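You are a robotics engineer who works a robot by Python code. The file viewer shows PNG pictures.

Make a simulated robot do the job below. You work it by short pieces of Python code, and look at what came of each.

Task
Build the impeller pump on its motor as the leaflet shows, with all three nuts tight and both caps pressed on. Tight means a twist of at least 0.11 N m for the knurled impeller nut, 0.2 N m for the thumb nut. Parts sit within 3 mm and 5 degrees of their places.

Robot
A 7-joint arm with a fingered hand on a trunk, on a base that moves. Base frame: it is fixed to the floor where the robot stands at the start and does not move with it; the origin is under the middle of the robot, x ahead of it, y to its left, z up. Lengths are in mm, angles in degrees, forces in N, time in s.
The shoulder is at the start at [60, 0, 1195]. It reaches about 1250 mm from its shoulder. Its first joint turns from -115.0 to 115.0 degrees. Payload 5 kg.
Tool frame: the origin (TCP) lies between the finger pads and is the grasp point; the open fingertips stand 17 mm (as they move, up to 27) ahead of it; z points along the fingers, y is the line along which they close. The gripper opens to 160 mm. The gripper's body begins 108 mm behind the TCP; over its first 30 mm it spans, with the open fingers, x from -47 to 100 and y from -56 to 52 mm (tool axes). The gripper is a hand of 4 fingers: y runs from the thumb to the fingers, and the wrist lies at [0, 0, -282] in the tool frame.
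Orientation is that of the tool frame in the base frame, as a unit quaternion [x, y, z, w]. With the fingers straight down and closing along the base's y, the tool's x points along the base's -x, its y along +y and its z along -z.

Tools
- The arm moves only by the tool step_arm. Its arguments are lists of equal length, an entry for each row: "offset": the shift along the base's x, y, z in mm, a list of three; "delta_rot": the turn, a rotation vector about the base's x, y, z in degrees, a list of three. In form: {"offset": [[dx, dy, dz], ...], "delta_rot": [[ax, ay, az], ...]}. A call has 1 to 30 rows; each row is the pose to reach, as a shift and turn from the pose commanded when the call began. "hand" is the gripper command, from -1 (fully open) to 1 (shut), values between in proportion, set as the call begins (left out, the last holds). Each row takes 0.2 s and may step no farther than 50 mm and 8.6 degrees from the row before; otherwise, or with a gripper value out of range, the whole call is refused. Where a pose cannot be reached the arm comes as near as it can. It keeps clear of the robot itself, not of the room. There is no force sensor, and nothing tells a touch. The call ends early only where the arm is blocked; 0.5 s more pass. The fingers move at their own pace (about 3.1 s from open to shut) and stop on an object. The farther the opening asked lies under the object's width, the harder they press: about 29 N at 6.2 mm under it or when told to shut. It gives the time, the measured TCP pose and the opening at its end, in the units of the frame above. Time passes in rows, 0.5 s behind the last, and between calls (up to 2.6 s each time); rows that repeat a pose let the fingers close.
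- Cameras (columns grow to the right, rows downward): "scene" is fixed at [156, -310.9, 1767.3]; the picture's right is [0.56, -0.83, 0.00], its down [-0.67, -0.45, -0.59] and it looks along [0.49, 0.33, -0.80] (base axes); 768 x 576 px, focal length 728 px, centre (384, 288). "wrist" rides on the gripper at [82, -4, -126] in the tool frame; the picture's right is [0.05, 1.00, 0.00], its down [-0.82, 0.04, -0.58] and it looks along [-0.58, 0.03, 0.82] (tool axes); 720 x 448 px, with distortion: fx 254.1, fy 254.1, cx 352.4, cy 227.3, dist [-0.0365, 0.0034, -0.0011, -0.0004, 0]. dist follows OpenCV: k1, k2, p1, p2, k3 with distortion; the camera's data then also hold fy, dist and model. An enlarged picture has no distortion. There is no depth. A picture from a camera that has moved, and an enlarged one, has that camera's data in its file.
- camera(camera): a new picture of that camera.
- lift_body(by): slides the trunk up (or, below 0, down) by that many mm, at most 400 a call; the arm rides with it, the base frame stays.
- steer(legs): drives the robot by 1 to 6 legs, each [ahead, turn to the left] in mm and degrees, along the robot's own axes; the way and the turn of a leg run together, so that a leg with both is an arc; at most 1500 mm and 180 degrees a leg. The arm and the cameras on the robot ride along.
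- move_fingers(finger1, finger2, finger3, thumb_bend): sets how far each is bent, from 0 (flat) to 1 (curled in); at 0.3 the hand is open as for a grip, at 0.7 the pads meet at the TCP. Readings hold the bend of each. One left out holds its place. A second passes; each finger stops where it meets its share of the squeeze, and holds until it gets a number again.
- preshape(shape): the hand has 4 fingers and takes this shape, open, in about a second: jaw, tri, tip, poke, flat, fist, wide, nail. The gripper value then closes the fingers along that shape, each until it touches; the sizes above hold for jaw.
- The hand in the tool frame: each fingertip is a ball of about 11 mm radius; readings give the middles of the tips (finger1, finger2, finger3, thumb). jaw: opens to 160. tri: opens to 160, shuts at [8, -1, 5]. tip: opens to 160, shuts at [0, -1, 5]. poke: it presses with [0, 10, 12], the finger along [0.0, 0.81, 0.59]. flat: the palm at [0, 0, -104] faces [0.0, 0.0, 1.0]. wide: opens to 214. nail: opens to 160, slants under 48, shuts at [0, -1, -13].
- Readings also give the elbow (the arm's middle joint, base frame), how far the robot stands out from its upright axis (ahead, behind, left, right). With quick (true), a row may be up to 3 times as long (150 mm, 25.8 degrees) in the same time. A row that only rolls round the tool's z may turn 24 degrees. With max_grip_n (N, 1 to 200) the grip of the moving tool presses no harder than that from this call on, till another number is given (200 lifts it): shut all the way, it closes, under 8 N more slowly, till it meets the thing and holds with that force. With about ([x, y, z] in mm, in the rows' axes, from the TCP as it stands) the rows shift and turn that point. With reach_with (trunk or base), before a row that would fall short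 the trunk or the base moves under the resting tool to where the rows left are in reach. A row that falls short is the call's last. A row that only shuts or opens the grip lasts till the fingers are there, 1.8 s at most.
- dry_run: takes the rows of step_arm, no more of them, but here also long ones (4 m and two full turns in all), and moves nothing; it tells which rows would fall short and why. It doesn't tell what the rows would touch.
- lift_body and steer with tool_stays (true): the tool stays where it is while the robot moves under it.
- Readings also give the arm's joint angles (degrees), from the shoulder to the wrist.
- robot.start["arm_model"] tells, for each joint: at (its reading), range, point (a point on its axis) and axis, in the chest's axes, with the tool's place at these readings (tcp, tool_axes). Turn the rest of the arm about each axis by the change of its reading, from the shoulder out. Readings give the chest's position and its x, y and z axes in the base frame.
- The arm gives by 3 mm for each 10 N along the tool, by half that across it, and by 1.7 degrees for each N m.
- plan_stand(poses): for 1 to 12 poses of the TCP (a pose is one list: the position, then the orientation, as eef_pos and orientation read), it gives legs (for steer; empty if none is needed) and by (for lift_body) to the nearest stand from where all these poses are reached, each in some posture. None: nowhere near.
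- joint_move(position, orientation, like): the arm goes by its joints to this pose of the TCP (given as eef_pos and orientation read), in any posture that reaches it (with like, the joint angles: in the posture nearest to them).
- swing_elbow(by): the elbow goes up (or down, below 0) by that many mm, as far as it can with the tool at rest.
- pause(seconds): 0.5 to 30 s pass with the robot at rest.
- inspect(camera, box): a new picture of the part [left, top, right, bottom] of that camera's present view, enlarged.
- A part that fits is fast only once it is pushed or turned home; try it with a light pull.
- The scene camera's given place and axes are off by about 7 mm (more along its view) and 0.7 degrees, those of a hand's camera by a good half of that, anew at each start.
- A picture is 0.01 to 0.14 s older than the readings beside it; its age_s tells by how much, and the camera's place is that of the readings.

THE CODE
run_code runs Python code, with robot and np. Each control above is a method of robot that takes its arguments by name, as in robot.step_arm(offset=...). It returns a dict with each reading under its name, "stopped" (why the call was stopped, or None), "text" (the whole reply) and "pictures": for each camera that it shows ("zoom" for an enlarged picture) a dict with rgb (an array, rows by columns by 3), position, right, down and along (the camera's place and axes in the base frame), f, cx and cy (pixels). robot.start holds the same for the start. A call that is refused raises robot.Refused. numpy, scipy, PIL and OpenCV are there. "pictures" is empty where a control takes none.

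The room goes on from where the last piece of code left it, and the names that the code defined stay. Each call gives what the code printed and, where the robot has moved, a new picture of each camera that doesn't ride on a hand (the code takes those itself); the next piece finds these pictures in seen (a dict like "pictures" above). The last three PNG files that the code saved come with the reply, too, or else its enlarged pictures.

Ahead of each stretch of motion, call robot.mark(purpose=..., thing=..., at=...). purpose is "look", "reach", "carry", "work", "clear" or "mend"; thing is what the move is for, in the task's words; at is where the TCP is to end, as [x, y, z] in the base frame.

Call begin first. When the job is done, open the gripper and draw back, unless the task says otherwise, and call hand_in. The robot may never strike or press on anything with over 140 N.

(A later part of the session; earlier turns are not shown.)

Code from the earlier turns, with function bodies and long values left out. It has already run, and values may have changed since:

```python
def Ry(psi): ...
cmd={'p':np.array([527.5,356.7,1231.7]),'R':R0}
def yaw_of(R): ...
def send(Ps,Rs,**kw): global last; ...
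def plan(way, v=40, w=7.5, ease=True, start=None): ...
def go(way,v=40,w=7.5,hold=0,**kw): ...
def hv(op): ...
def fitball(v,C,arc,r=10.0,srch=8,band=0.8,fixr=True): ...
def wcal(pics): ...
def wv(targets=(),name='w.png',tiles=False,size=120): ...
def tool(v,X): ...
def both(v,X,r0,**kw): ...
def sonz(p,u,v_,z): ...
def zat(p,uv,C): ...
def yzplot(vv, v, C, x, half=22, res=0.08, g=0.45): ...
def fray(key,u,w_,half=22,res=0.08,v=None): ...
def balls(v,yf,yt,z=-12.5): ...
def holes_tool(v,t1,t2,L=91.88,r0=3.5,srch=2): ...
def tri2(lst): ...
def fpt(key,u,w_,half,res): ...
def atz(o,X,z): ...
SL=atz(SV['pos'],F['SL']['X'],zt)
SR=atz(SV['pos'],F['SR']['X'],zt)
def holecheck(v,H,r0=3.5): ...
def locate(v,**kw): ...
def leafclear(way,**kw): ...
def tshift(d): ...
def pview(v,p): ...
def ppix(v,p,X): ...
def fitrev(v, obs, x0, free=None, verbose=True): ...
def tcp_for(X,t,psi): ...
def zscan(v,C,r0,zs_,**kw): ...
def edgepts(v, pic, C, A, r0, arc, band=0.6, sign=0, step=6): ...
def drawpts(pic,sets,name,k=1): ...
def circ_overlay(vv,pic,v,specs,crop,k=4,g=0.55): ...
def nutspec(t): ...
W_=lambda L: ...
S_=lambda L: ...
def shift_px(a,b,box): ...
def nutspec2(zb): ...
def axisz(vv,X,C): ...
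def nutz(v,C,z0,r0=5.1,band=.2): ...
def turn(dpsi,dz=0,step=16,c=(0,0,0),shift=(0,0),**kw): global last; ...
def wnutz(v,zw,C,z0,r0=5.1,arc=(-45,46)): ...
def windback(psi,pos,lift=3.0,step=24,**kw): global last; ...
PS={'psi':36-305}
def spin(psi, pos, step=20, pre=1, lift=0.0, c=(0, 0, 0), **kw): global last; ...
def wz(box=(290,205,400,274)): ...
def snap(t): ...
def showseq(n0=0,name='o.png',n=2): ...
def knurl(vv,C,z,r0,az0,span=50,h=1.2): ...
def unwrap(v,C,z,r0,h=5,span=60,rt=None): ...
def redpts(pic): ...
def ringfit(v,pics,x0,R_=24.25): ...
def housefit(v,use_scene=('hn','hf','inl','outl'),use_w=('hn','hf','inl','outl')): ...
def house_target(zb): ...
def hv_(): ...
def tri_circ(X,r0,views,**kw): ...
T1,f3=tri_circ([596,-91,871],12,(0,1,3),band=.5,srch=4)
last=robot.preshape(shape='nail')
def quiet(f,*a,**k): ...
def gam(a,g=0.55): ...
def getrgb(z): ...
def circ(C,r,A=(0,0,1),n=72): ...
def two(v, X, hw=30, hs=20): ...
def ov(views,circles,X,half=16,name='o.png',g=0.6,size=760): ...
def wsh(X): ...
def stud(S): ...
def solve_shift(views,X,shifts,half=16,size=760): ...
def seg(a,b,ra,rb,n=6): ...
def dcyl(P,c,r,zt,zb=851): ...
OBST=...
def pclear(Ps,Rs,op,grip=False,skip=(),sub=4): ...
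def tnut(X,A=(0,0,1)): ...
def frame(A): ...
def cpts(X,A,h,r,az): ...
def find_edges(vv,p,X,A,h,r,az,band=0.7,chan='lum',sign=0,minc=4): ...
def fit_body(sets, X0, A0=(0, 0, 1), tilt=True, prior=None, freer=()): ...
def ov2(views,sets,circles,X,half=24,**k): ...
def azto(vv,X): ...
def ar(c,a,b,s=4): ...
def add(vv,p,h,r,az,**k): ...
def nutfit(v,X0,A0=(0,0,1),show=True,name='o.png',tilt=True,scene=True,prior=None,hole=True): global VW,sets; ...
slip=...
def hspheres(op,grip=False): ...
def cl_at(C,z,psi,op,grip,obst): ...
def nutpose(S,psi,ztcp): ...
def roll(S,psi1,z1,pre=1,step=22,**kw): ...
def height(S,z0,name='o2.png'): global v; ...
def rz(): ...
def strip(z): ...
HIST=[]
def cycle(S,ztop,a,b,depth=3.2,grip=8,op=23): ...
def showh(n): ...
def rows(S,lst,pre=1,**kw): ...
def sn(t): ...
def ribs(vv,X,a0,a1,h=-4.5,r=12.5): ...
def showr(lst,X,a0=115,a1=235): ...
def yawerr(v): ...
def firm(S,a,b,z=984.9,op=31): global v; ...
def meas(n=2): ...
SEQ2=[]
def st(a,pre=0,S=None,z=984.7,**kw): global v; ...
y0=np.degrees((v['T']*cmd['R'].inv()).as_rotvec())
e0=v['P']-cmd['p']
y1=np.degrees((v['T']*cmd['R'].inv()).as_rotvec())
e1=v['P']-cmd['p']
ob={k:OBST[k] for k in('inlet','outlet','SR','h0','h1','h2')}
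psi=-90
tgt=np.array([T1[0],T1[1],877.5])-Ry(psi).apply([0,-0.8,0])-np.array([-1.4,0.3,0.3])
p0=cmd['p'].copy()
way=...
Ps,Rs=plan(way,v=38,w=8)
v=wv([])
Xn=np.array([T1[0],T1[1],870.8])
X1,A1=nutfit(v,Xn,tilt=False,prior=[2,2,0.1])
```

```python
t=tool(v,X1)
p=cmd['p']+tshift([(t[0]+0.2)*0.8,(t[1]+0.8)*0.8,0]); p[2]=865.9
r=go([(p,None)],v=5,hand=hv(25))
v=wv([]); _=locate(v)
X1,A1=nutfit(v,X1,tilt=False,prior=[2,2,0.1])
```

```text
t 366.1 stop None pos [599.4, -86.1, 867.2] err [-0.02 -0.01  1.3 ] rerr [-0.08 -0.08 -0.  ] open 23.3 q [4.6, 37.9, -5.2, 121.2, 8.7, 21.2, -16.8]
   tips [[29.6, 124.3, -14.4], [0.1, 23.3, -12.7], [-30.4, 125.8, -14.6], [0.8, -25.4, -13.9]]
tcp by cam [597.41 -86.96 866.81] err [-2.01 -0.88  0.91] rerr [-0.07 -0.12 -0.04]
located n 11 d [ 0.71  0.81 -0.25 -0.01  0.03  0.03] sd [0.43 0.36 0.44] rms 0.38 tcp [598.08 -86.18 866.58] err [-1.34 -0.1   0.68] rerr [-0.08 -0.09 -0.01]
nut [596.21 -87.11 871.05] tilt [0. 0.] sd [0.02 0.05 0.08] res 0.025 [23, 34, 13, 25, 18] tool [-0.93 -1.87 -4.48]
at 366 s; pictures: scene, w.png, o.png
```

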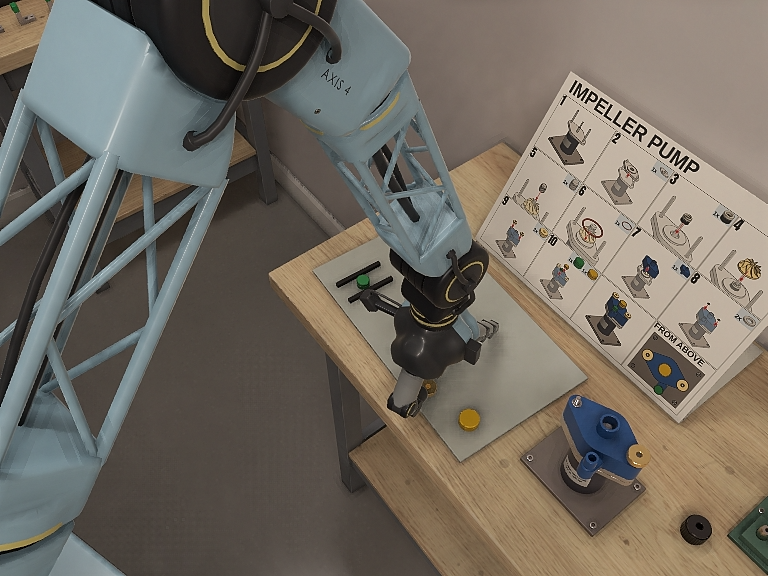

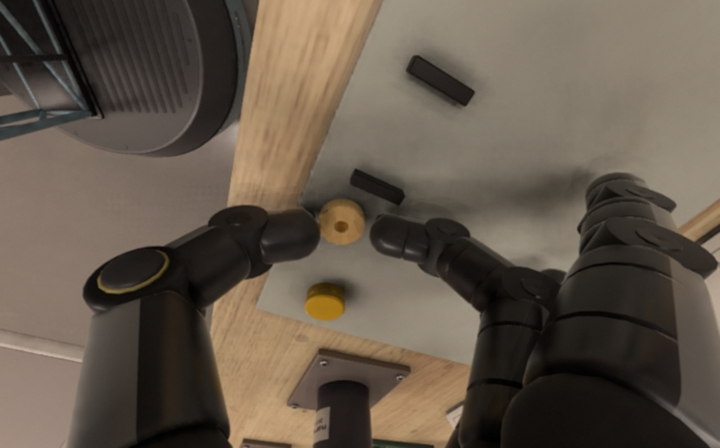

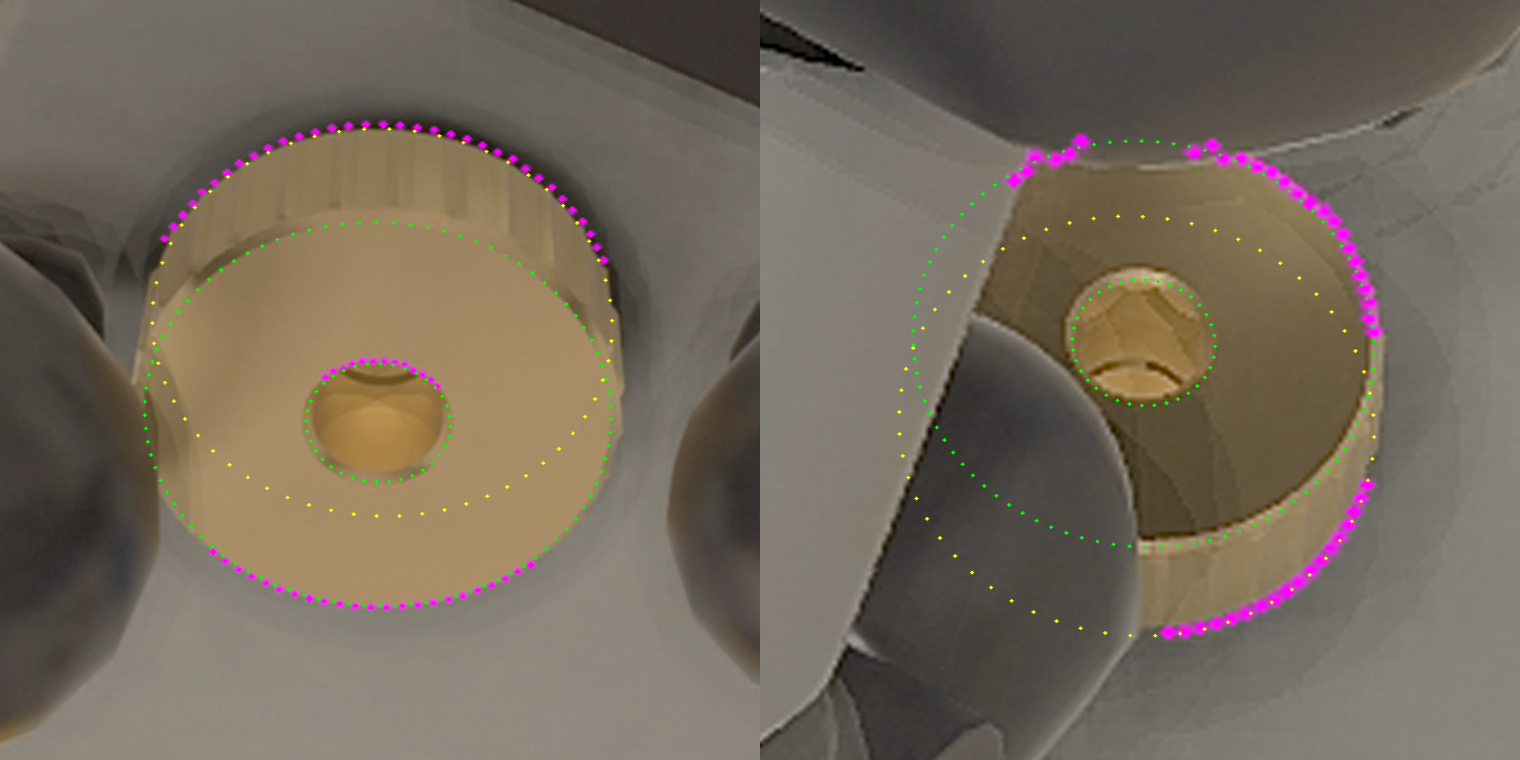

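```python
X1=np.array([596.4,-87.05,870.8]); t=tool(v,X1)
r=send([cmd['p']+tshift([(t[0]+0.3)*0.8,(t[1]+0.5)*0.85,(t[2]+3.2)*0.9])],[cmd['R']])
v=wv([]); _=locate(v)
X1,A1=nutfit(v,X1,tilt=False,prior=[2,2,0.03]); t=tool(v,X1)
if abs(t[0]+0.3)<1.1 and abs(t[1]+0.5)<1.2 and -3.9<t[2]<-2.5:
    r=go([(cmd['p'],None)],hold=2,hand=1,max_grip_n=6)
    v=wv([]); _=locate(v)
    X1,A1=nutfit(v,X1,prior=[2,2,0.3])
    zn0=rz()
```

```text
t 366.5 stop None pos [598.1, -86.2, 866.9] err [-0.32  0.35  0.08] rerr [ 0.   -0.16 -0.  ] open 23.3 q [4.7, 37.7, -5.2, 121.4, 8.7, 21.2, -16.9]
   tips [[29.6, 124.3, -14.4], [0.1, 23.3, -12.7], [-30.4, 125.8, -14.6], [0.8, -25.4, -13.9]]
tcp by cam [599.08 -86.49 867.67] err [0.66 0.05 0.85] rerr [-0.04 -0.1   0.05]
located n 10 d [-1.44  0.02 -0.   -0.05  0.03 -0.15] sd [0.45 0.37 0.47] rms 0.28 tcp [597.36 -86.59 867.73] err [-1.06 -0.04  0.91] rerr [-0.09 -0.07 -0.1 ]
nut [596.57 -87.23 870.69] tilt [0. 0.] sd [0.02 0.06 0.03] res 0.031 [23, 34, 13, 20, 18] tool [-0.64 -0.78 -2.96]
t 368.3 stop None pos [598.1, -86.2, 867.0] err [-0.32  0.35  0.18] rerr [ 0.   -0.16 -0.  ] open 16.5 q [4.7, 37.7, -5.2, 121.4, 8.7, 21.2, -16.9]
   tips [[30.0, 99.4, 2.4], [0.4, 19.2, -10.6], [-29.9, 104.1, 0.7], [0.1, -21.1, -14.0]]
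tcp by cam [599.18 -86.5  867.77] err [0.76 0.05 0.95] rerr [-0.05 -0.1   0.05]
located n 9 d [-1.59  0.1   0.19 -0.04  0.04 -0.13] sd [0.45 0.37 0.48] rms 0.22 tcp [597.31 -86.5  868.02] err [-1.11  0.05  1.2 ] rerr [-0.09 -0.05 -0.08]
nut [596.9  -87.45 870.19] tilt [0.  0.3] sd [0.04 0.05 0.08] res 0.025 [23, 34, 13, 15, 7] tool [-0.95 -0.41 -2.17]
at 368 s; pictures: scene, w.png, o.png
```

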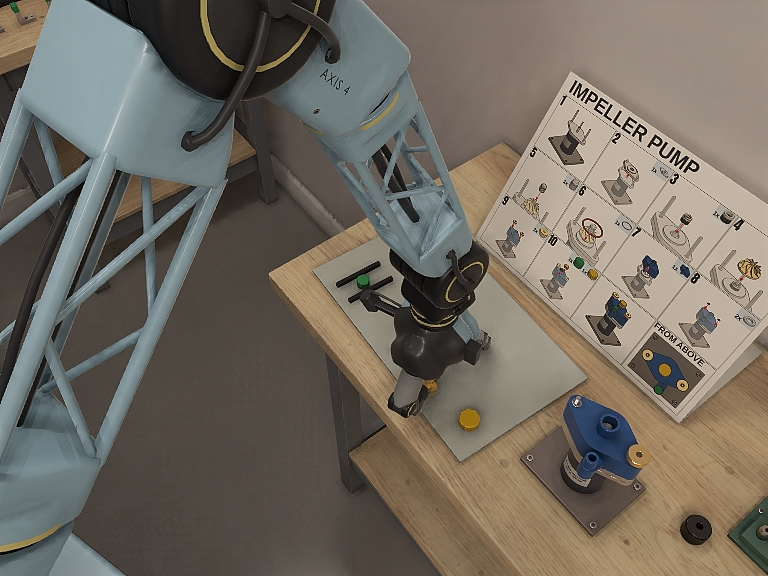

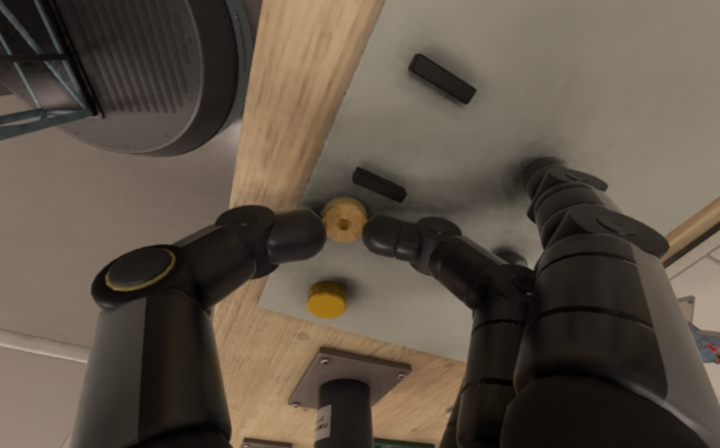

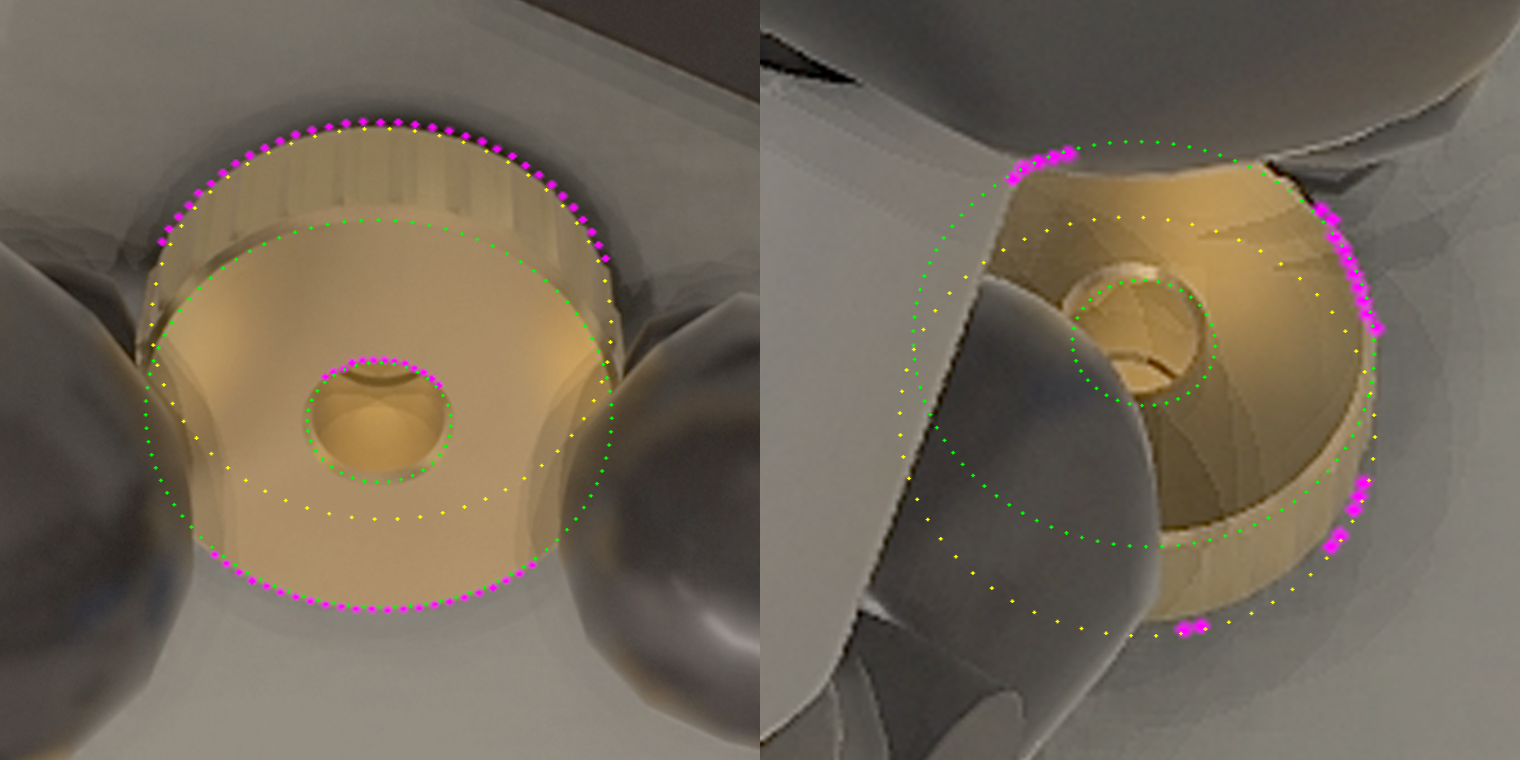

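```python
tN=np.array([-0.4,-0.4,-3.1])
psi=-47
E3=np.array([-1.7,0.3,0.8])
tgt=SL-Ry(psi).apply([tN[0],tN[1],0])-E3+np.array([0,0,10.5+3.5])
robot.mark(purpose='carry',thing='thumb nut',at=[float(x) for x in tgt])
p0=cmd['p'].copy(); zr=zn0
r=send([p0+np.array([0,0,d]) for d in (4,10,18,26,34)],[cmd['R']]*5)
s=slip(); print('slip',s)
way=[(np.array([602,-110,965.]),Ry(-80)),(np.array([610,-190,1025.]),Ry(-62)),(tgt+np.array([-2,18,20]),Ry(-49)),(tgt+np.array([0,0,9]),Ry(psi)),(tgt,Ry(psi))]
Ps,Rs=plan(way,v=30,w=7)
print(len(Ps),leafclear(way),pclear(Ps,Rs,16,True))
if abs(s[0])<0.8 and abs(s[1])<0.8 and r['opening']>13 and pclear(Ps,Rs,16,True)[0]>8:
    r=go(way,v=30,w=7)
    PS['psi']=psi
    v=wv([]); _=locate(v)
    print('slip',slip())
    X1,A1=nutfit(v,v['P']+v['T'].apply(tN))
    print('bottom-stud',X1-13.4*A1-SL,np.degrees(v['T'].inv().apply(A1)[:2]))
```

```text
t 369.8 stop None pos [599.0, -86.3, 902.3] err [0.58 0.25 1.48] rerr [ 0.   -0.16 -0.08] open 16.5 q [4.1, 34.1, -6.0, 121.6, 8.0, 24.6, -16.3]
   tips [[30.0, 95.3, 4.0], [0.4, 19.2, -10.6], [-29.7, 94.9, 4.5], [0.1, -21.1, -14.0]]
slip [0.   0.   0.06]
11 117.4 (12.7, 'inlet', 11, [0.0, -29.0, -16.0])
t 372.7 stop None pos [621.8, -275.9, 1009.8] err [ 0.18 -0.38  0.86] rerr [ 0.01 -0.26 -0.03] open 16.5 q [27.1, 29.7, 1.2, 108.6, -0.7, 41.4, -68.5]
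   tips [[30.0, 95.3, 4.0], [0.4, 19.2, -10.6], [-29.7, 94.9, 4.5], [0.1, -21.1, -14.0]]
tcp by cam [ 620.63 -275.38 1008.73] err [-1.    0.15 -0.21] rerr [-0.03 -0.29 -0.07]
located n 24 d [-0.63 -0.19  0.78 -0.04 -0.09 -0.17] sd [0.34 0.23 0.24] rms 1.13 tcp [ 620.02 -275.82 1009.65] err [-1.6 -0.3  0.7] rerr [-0.06 -0.38 -0.24]
slip [-0.11  0.    0.07]
nut [ 619.98 -276.49 1012.58] tilt [ 0.2 -0.1] sd [0.06 0.05 0.12] res 0.044 [23, 33, 13, 26, 21] tool [-0.48 -0.48 -2.93]
bottom-stud [ 0.03 -0.69  3.43] [-0.47  0.32]
at 373 s; pictures: scene, w.png, o.png
```

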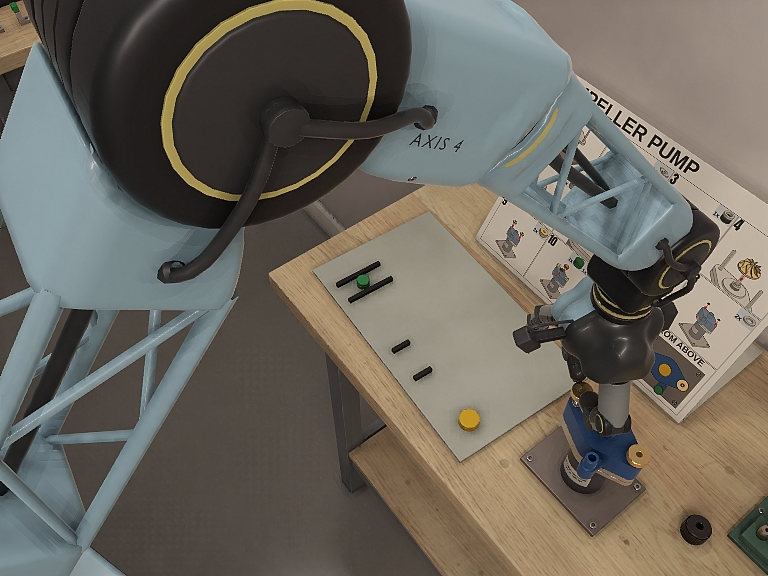

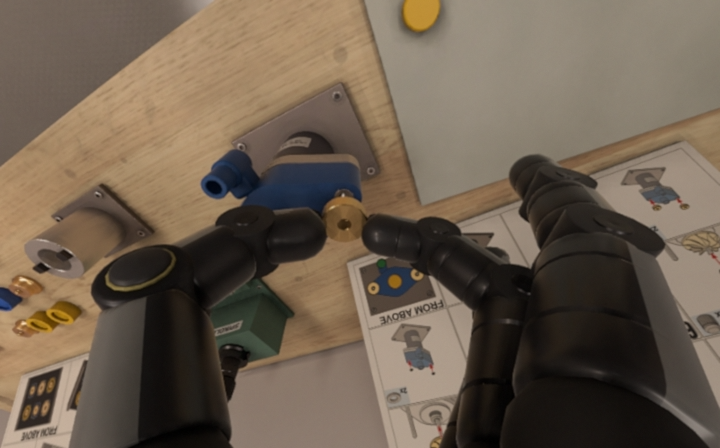

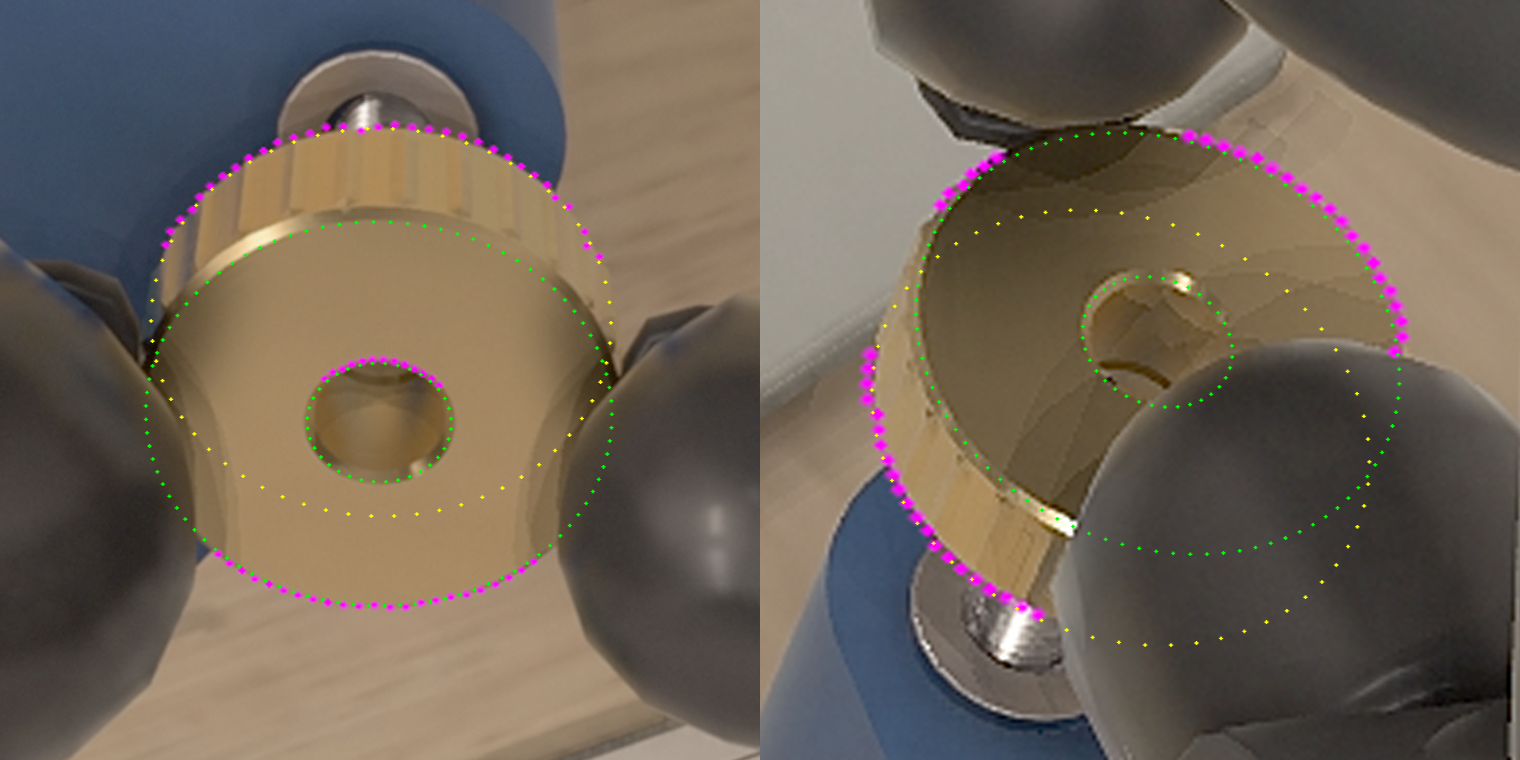

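```python
tN=tool(v,X1); zr=rz()
p0=cmd['p'].copy()
r=send([p0+[0,0.55,d] for d in (-1.2,-2.8,-4.5,-6.2,-7.8)],[cmd['R']]*5)
v=wv([]); _=locate(v); s=slip(); print('slip',s)
X1,A1=nutfit(v,v['P']+v['T'].apply(tN))
e=v['P']-cmd['p']
if e[2]<1.7 and abs(s[1])<0.9:
    p=cmd['p'].copy(); p[2]=997.5
    r=go([(p,None)],v=1.8)
    v=wv([]); _=locate(v); print('slip',slip())
    X1,A1=nutfit(v,np.array([SL[0],SL[1],1002.3]),name='o2.png')
```

```text
t 374.1 stop None pos [620.8, -273.8, 1001.5] err [-0.82  1.17  0.36] rerr [-0.09 -0.21  0.23] open 16.5 q [27.1, 30.4, 1.2, 108.8, -0.8, 40.7, -68.5]
   tips [[30.5, 94.3, 3.9], [0.4, 19.2, -10.6], [-29.7, 94.9, 4.5], [0.1, -21.1, -14.0]]
tcp by cam [ 621.3  -275.15 1001.56] err [-0.33 -0.17  0.42] rerr [ 0.03 -0.28  0.14]
located n 23 d [-1.05  0.39  0.31 -0.05  0.02  0.01] sd [0.33 0.21 0.25] rms 1.08 tcp [ 620.22 -274.85 1001.9 ] err [-1.41  0.13  0.76] rerr [-0.02 -0.26  0.14]
slip [0.  0.  0.1]
nut [ 620.19 -275.59 1004.63] tilt [ 0.6 -0.1] sd [0.06 0.05 0.12] res 0.045 [23, 34, 13, 24, 21] tool [-0.53 -0.52 -2.73]
t 375.6 stop None pos [621.7, -275.4, 1000.1] err [ 0.08 -0.43  2.6 ] rerr [ 0.01 -0.26  0.08] open 0.1 q [27.1, 30.5, 1.2, 108.7, -0.9, 40.5, -68.5]
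   tips [[29.3, 123.7, -14.4], [-0.3, 9.1, -11.5], [-29.9, 122.9, -12.6], [-0.4, -14.2, -14.3]]
tcp by cam [ 623.21 -275.99 1000.55] err [ 1.58 -1.02  3.05] rerr [ 0.09 -0.33  0.14]
located n 21 d [-2.6   0.7  -0.34 -0.15  0.04 -0.  ] sd [0.34 0.24 0.25] rms 1.26 tcp [ 620.52 -275.62 1000.31] err [-1.1  -0.65  2.81] rerr [-0.05 -0.29  0.14]
slip [3.21 3.21 0.02]
nut [ 620.21 -276.06 1001.23] tilt [2.8 1.2] sd [0.11 0.1  0.2 ] res 0.044 [3, 34, 13, 7, 19] tool [-0.11 -0.53 -0.92]
at 376 s; pictures: scene, o.png, w.png, o2.png
```

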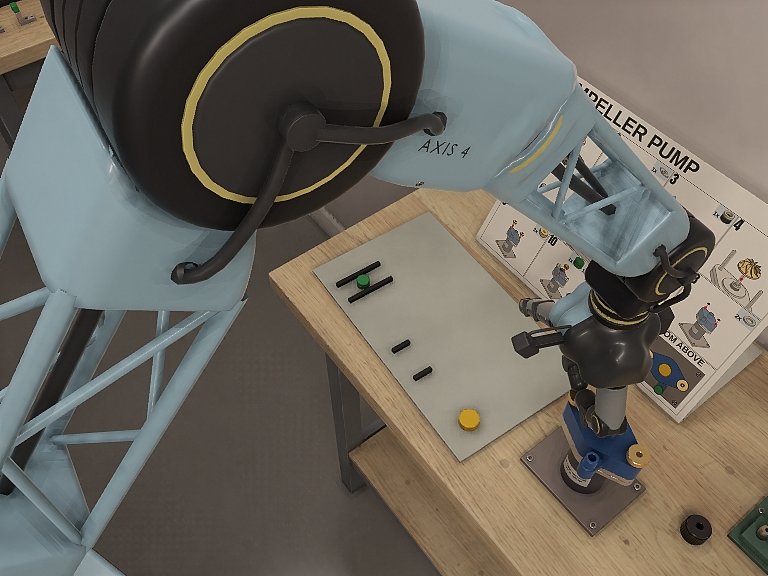

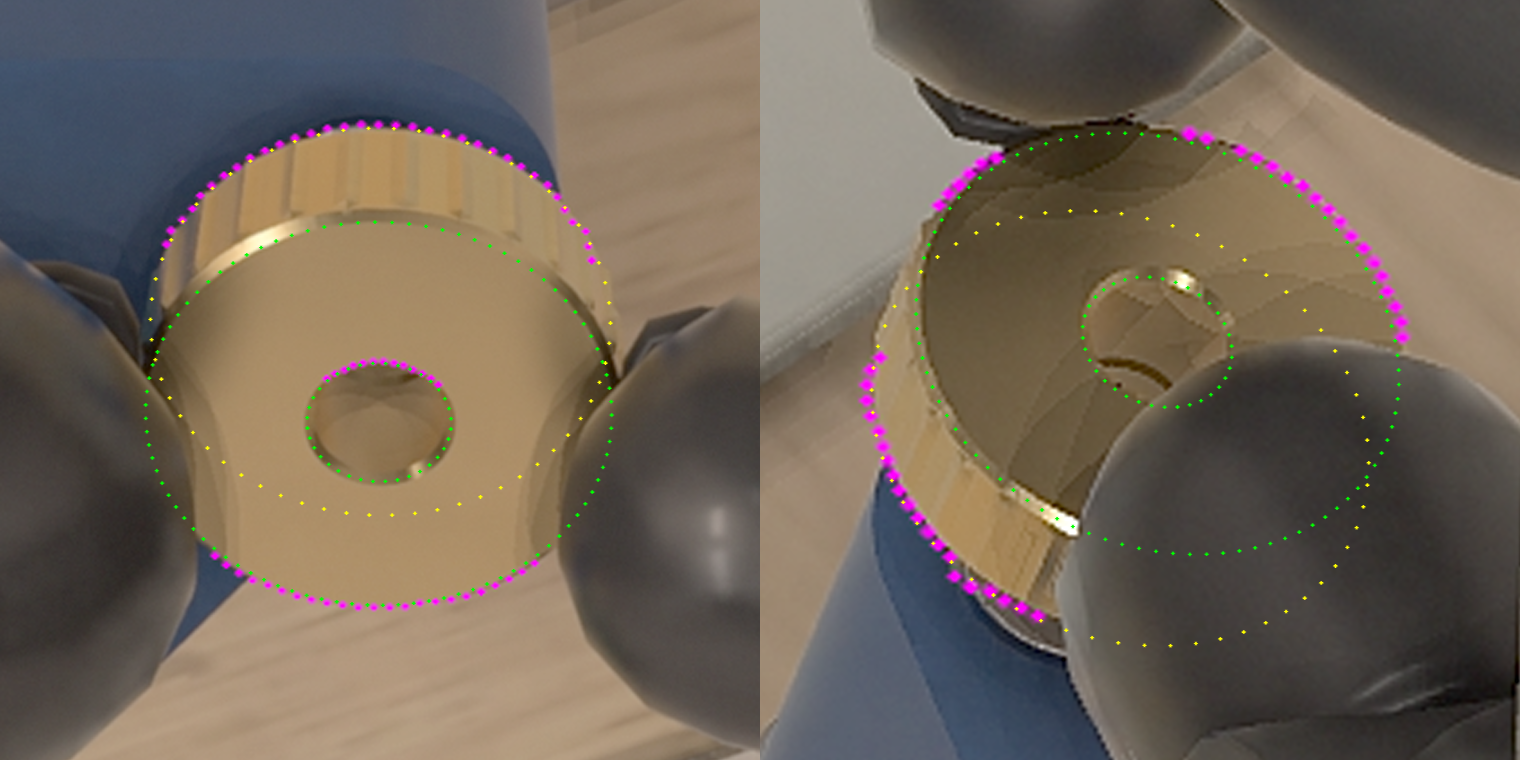

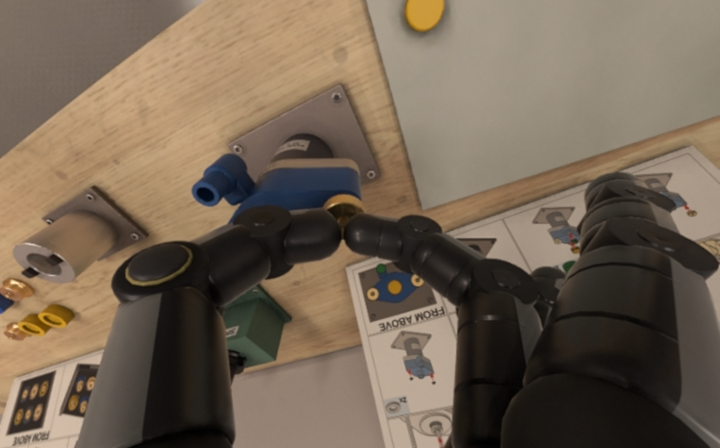

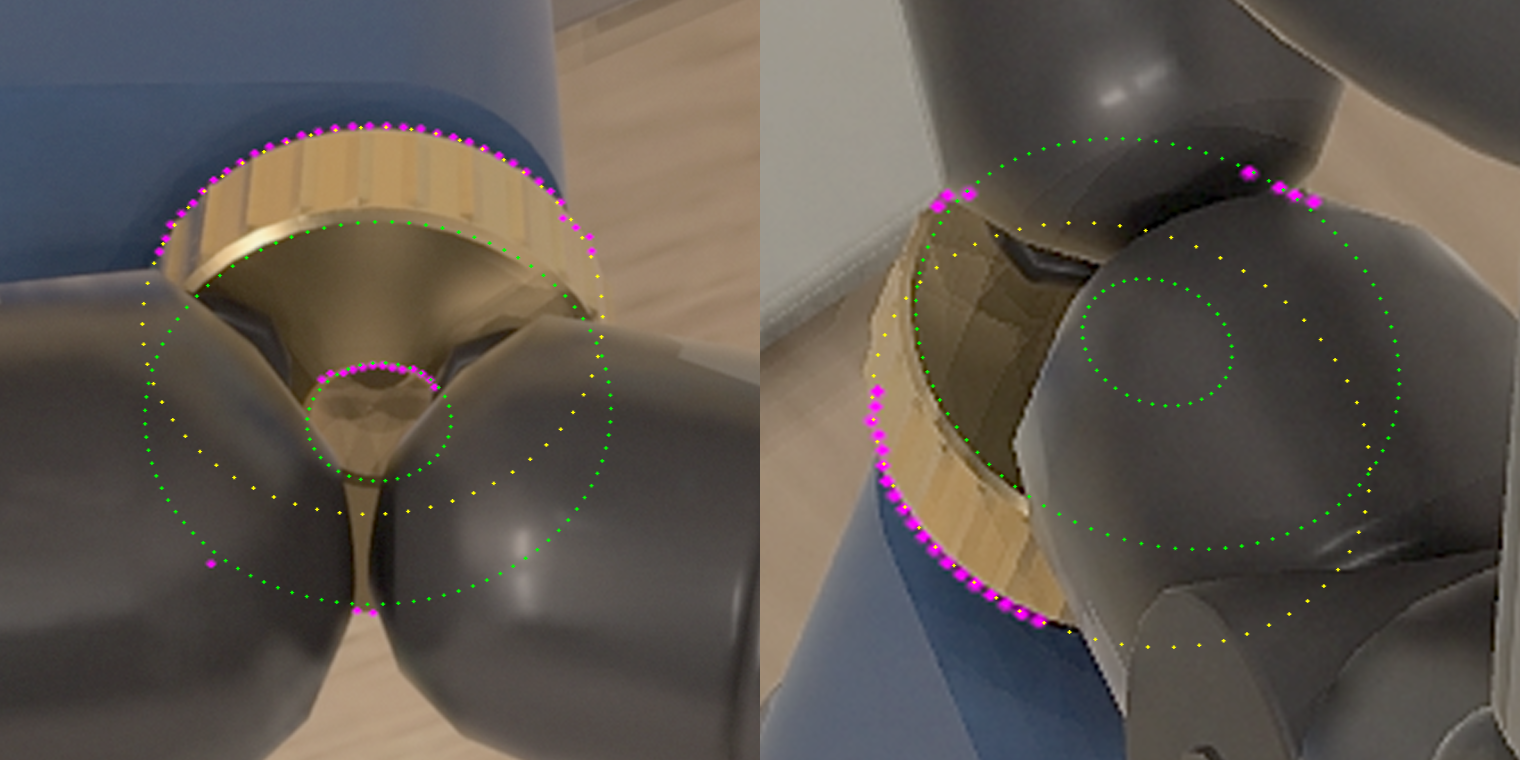

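```python
robot.mark(purpose='mend',thing='thumb nut',at=[620,-276,999])
ES=np.array([-1.5,0.0,0.7]); tP=np.array([-0.2,-0.6,0.])
r=rows(SL,[(-47,1002.0),(-47,1002.2),(-47,1002.2)],pre=0,hand=hv(24),max_grip_n=8)
v=wv([]); _=locate(v)
X1,A1=nutfit(v,np.array([SL[0],SL[1],1002.0]),name='o2.png')
```

```text
t 376.5 stop None pos [620.8, -273.6, 1000.8] err [-0.91  1.63 -0.7 ] rerr [-0.09 -0.21  0.23] open 23.8 q [27.1, 30.4, 1.3, 108.7, -0.8, 40.7, -68.6]
   tips [[30.0, 124.0, -15.1], [-0.1, 23.5, -12.0], [-29.4, 122.8, -13.7], [-0.2, -24.1, -13.5]]
tcp by cam [ 621.98 -275.91 1002.63] err [ 0.27 -0.67  1.13] rerr [-0.02 -0.29  0.09]
located n 25 d [-1.37  0.28 -0.47  0.    0.    0.08] sd [0.34 0.22 0.25] rms 1.18 tcp [ 620.68 -275.55 1002.15] err [-1.03 -0.31  0.65] rerr [-0.02 -0.29  0.16]
nut [ 619.59 -275.72 1002.4 ] tilt [0.4 0.7] sd [0.06 0.05 0.1 ] res 0.047 [23, 34, 13, 38, 24] tool [ 0.62 -0.91 -0.25]
at 377 s; pictures: scene, w.png, o2.png
```

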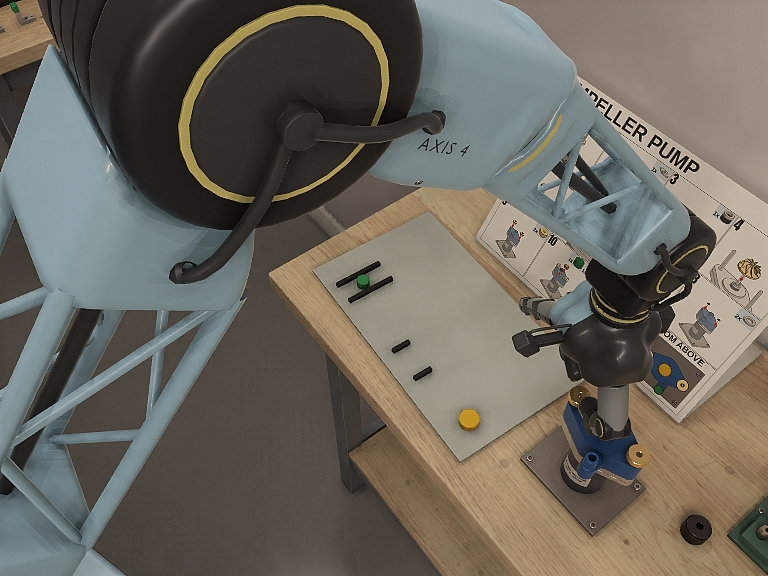

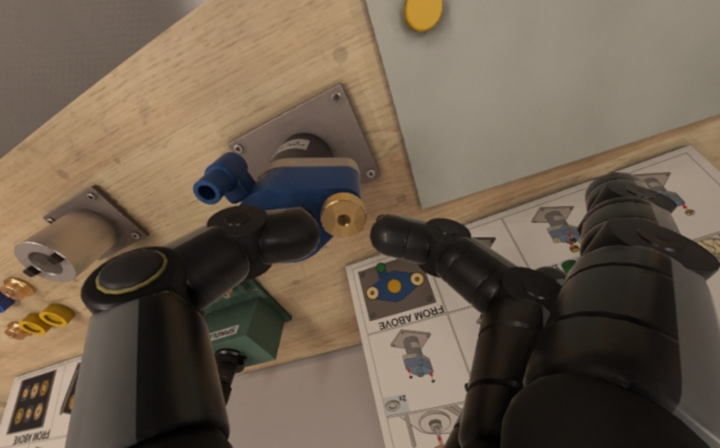

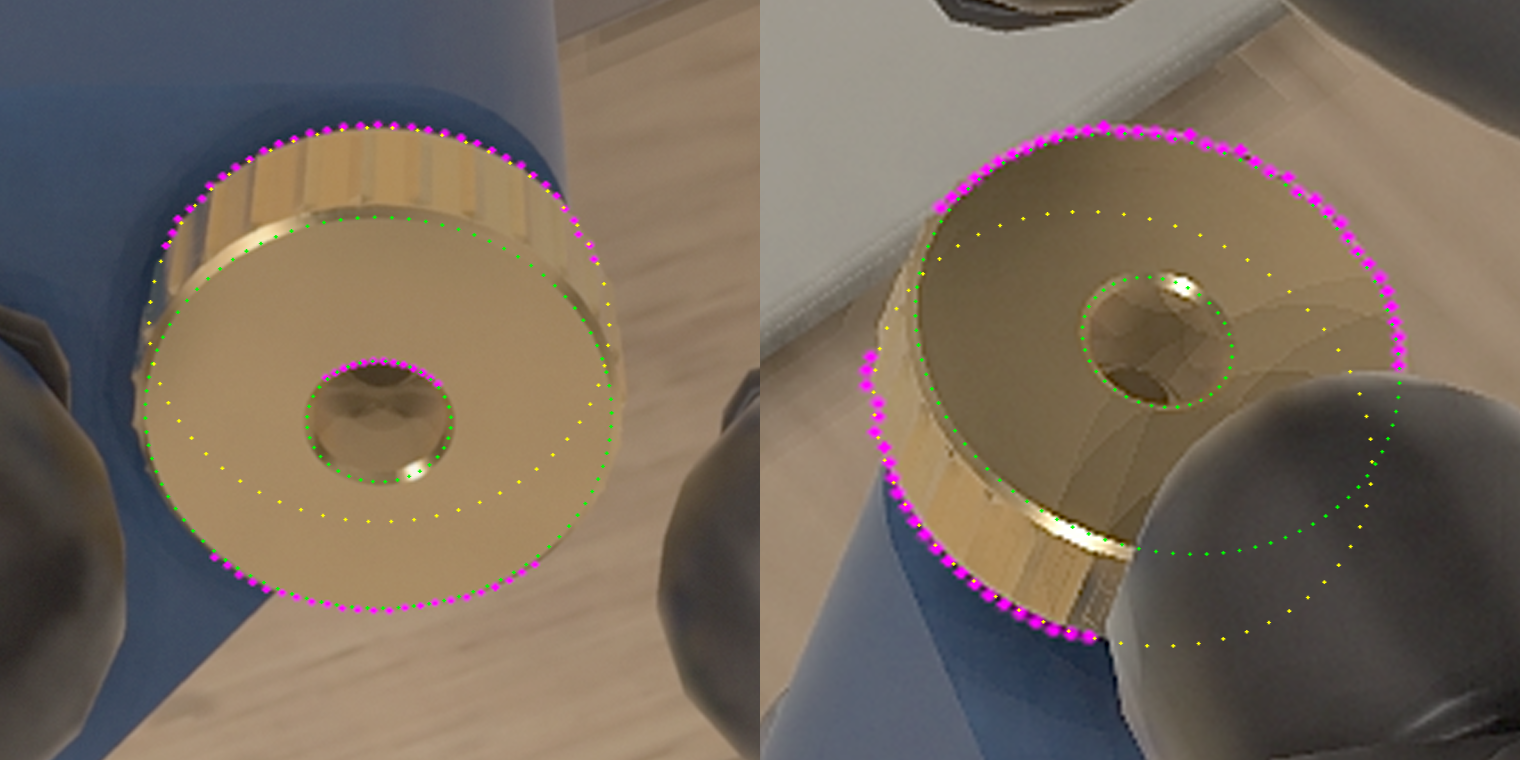

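```python
ES=np.array([-1.4,-0.1,0.65])
r=rows(SL,[(-47,1000.3),(-47,998.6)],pre=0)
v=wv([]); _=locate(v); print(tool(v,np.r_[SL[:2],1002.3]))
robot.mark(purpose='work',thing='thumb nut',at=[620,-276,998])
z0=rz()
r=roll(SL,-164.5,997.9,hand=1,max_grip_n=8)
z1=rz(); HIST.append((z0,z1))
zt=height(SL,1002.0); print(zt,(v['P']-cmd['p']).round(2),zt-v['P'][2])
showh(1)
```

```text
t 377.2 stop None pos [621.9, -273.7, 1000.0] err [0.29 1.43 2.05] rerr [-0.03 -0.36  0.23] open 23.9 q [27.1, 30.6, 1.3, 108.7, -0.9, 40.5, -68.6]
   tips [[30.0, 124.0, -15.1], [-0.1, 23.5, -12.0], [-29.4, 122.8, -13.7], [-0.2, -24.1, -13.5]]
tcp by cam [ 622.2  -275.28  999.54] err [ 0.6  -0.15  1.59] rerr [ 0.09 -0.32  0.16]
located n 25 d [-1.27  0.02 -0.09 -0.13  0.06 -0.04] sd [0.34 0.23 0.24] rms 1.26 tcp [ 620.75 -275.59  999.52] err [-0.85 -0.46  1.57] rerr [-0.05 -0.25  0.13]
[ 0.43 -0.75 -2.78]
t 379.8 stop None pos [621.6, -275.4, 1000.2] err [-0.06  0.81  2.95] rerr [-0.23 -0.03 -0.33] open 16.6 q [4.9, 33.4, -27.4, 108.6, 21.5, 43.0, 30.5]
   tips [[30.0, 93.7, 4.5], [-0.5, 18.5, -12.6], [-29.8, 108.7, -1.2], [0.5, -21.9, -14.7]]
tcp by cam [ 620.43 -277.79  998.3 ] err [-1.22 -1.58  1.05] rerr [-0.22  0.07 -0.35]
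1001.409761073833 [-2.18 -0.26  1.98] 2.1829892584784147
at 380 s; pictures: scene, w.png, o2.png, c.png
```

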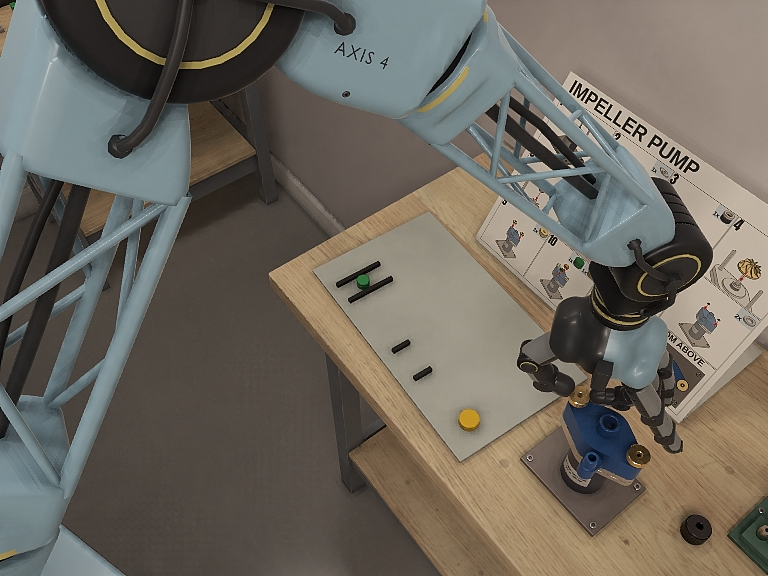

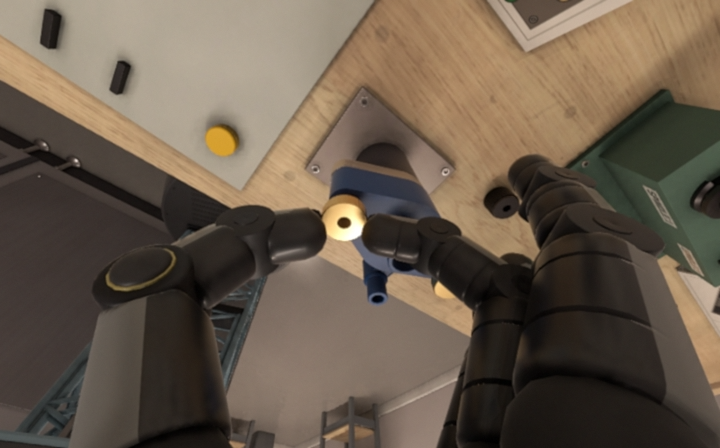

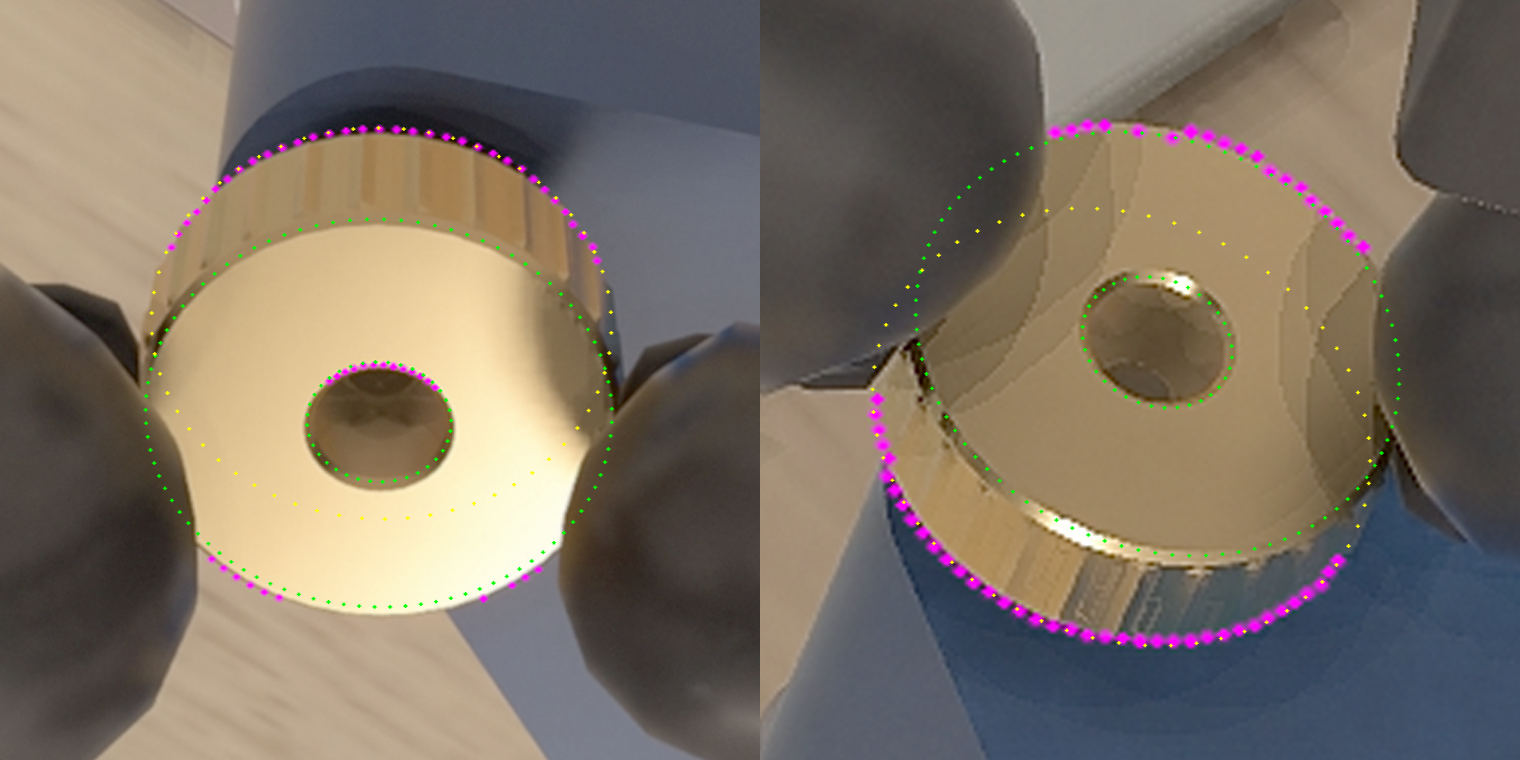

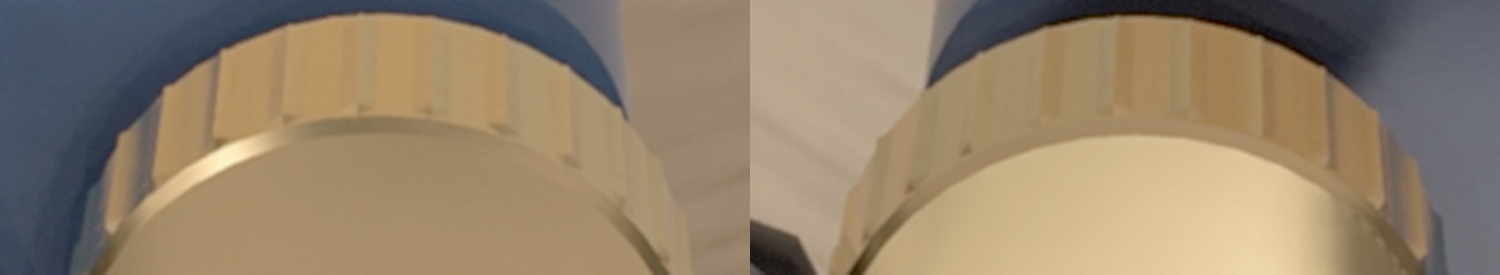

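```python
ES=np.array([-1.8,-0.1,0.7])
TOT=117.5; zm=1001.8; ZS=[]
for k in range(5):
    z_=cycle(SL,zm,-51,-164.5,depth=3.4)
    if z_ is None: break
    TOT+=113.5; zm-=113.5/360; ZS.append(z_)
    if last['opening']<12 or z_-zm>0.6: print('check'); break
print(TOT,zm)
showh(k+1)
```

```text
tcp by cam [ 620.23 -277.07  998.47] err [-1.82 -0.86  1.08] rerr [-0.09 -0.13 -0.44]
t 385.3 open 22.5 15.2 top 1001.62 dz -0.18 err [-2.61 -0.3   1.64] depth 2.59 None
tcp by cam [ 622.24 -275.49  997.51] err [0.18 0.72 0.44] rerr [ 0.12 -0.03 -0.39]
t 390.6 open 22.9 14.9 top 1000.86 dz -0.62 err [-0.69  0.26  0.77] depth 3.03 None
tcp by cam [ 619.25 -277.59  997.36] err [-2.81 -1.38  0.6 ] rerr [ 0.1  -0.3  -0.12]
t 396.3 open 23.6 15.9 top 1001.07 dz -0.10 err [-3.5  -0.61  1.09] depth 3.22 None
tcp by cam [ 621.34 -279.33  996.79] err [-0.72 -3.12  0.35] rerr [-0.12  0.17 -0.29]
t 401.8 open 22.7 14.9 top 1000.13 dz -0.73 err [-2.26 -0.54  0.53] depth 3.15 None
tcp by cam [ 621.53 -276.53  996.76] err [-0.53 -0.32  0.64] rerr [-0.05 -0.12 -0.41]
t 407.2 open 23.2 15.7 top 1000.22 dz -0.31 err [-1.7   0.27  0.85] depth 3.25 None
685.0 1000.2236111111113
at 407 s; pictures: scene, w.png, o2.png, c.png
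```

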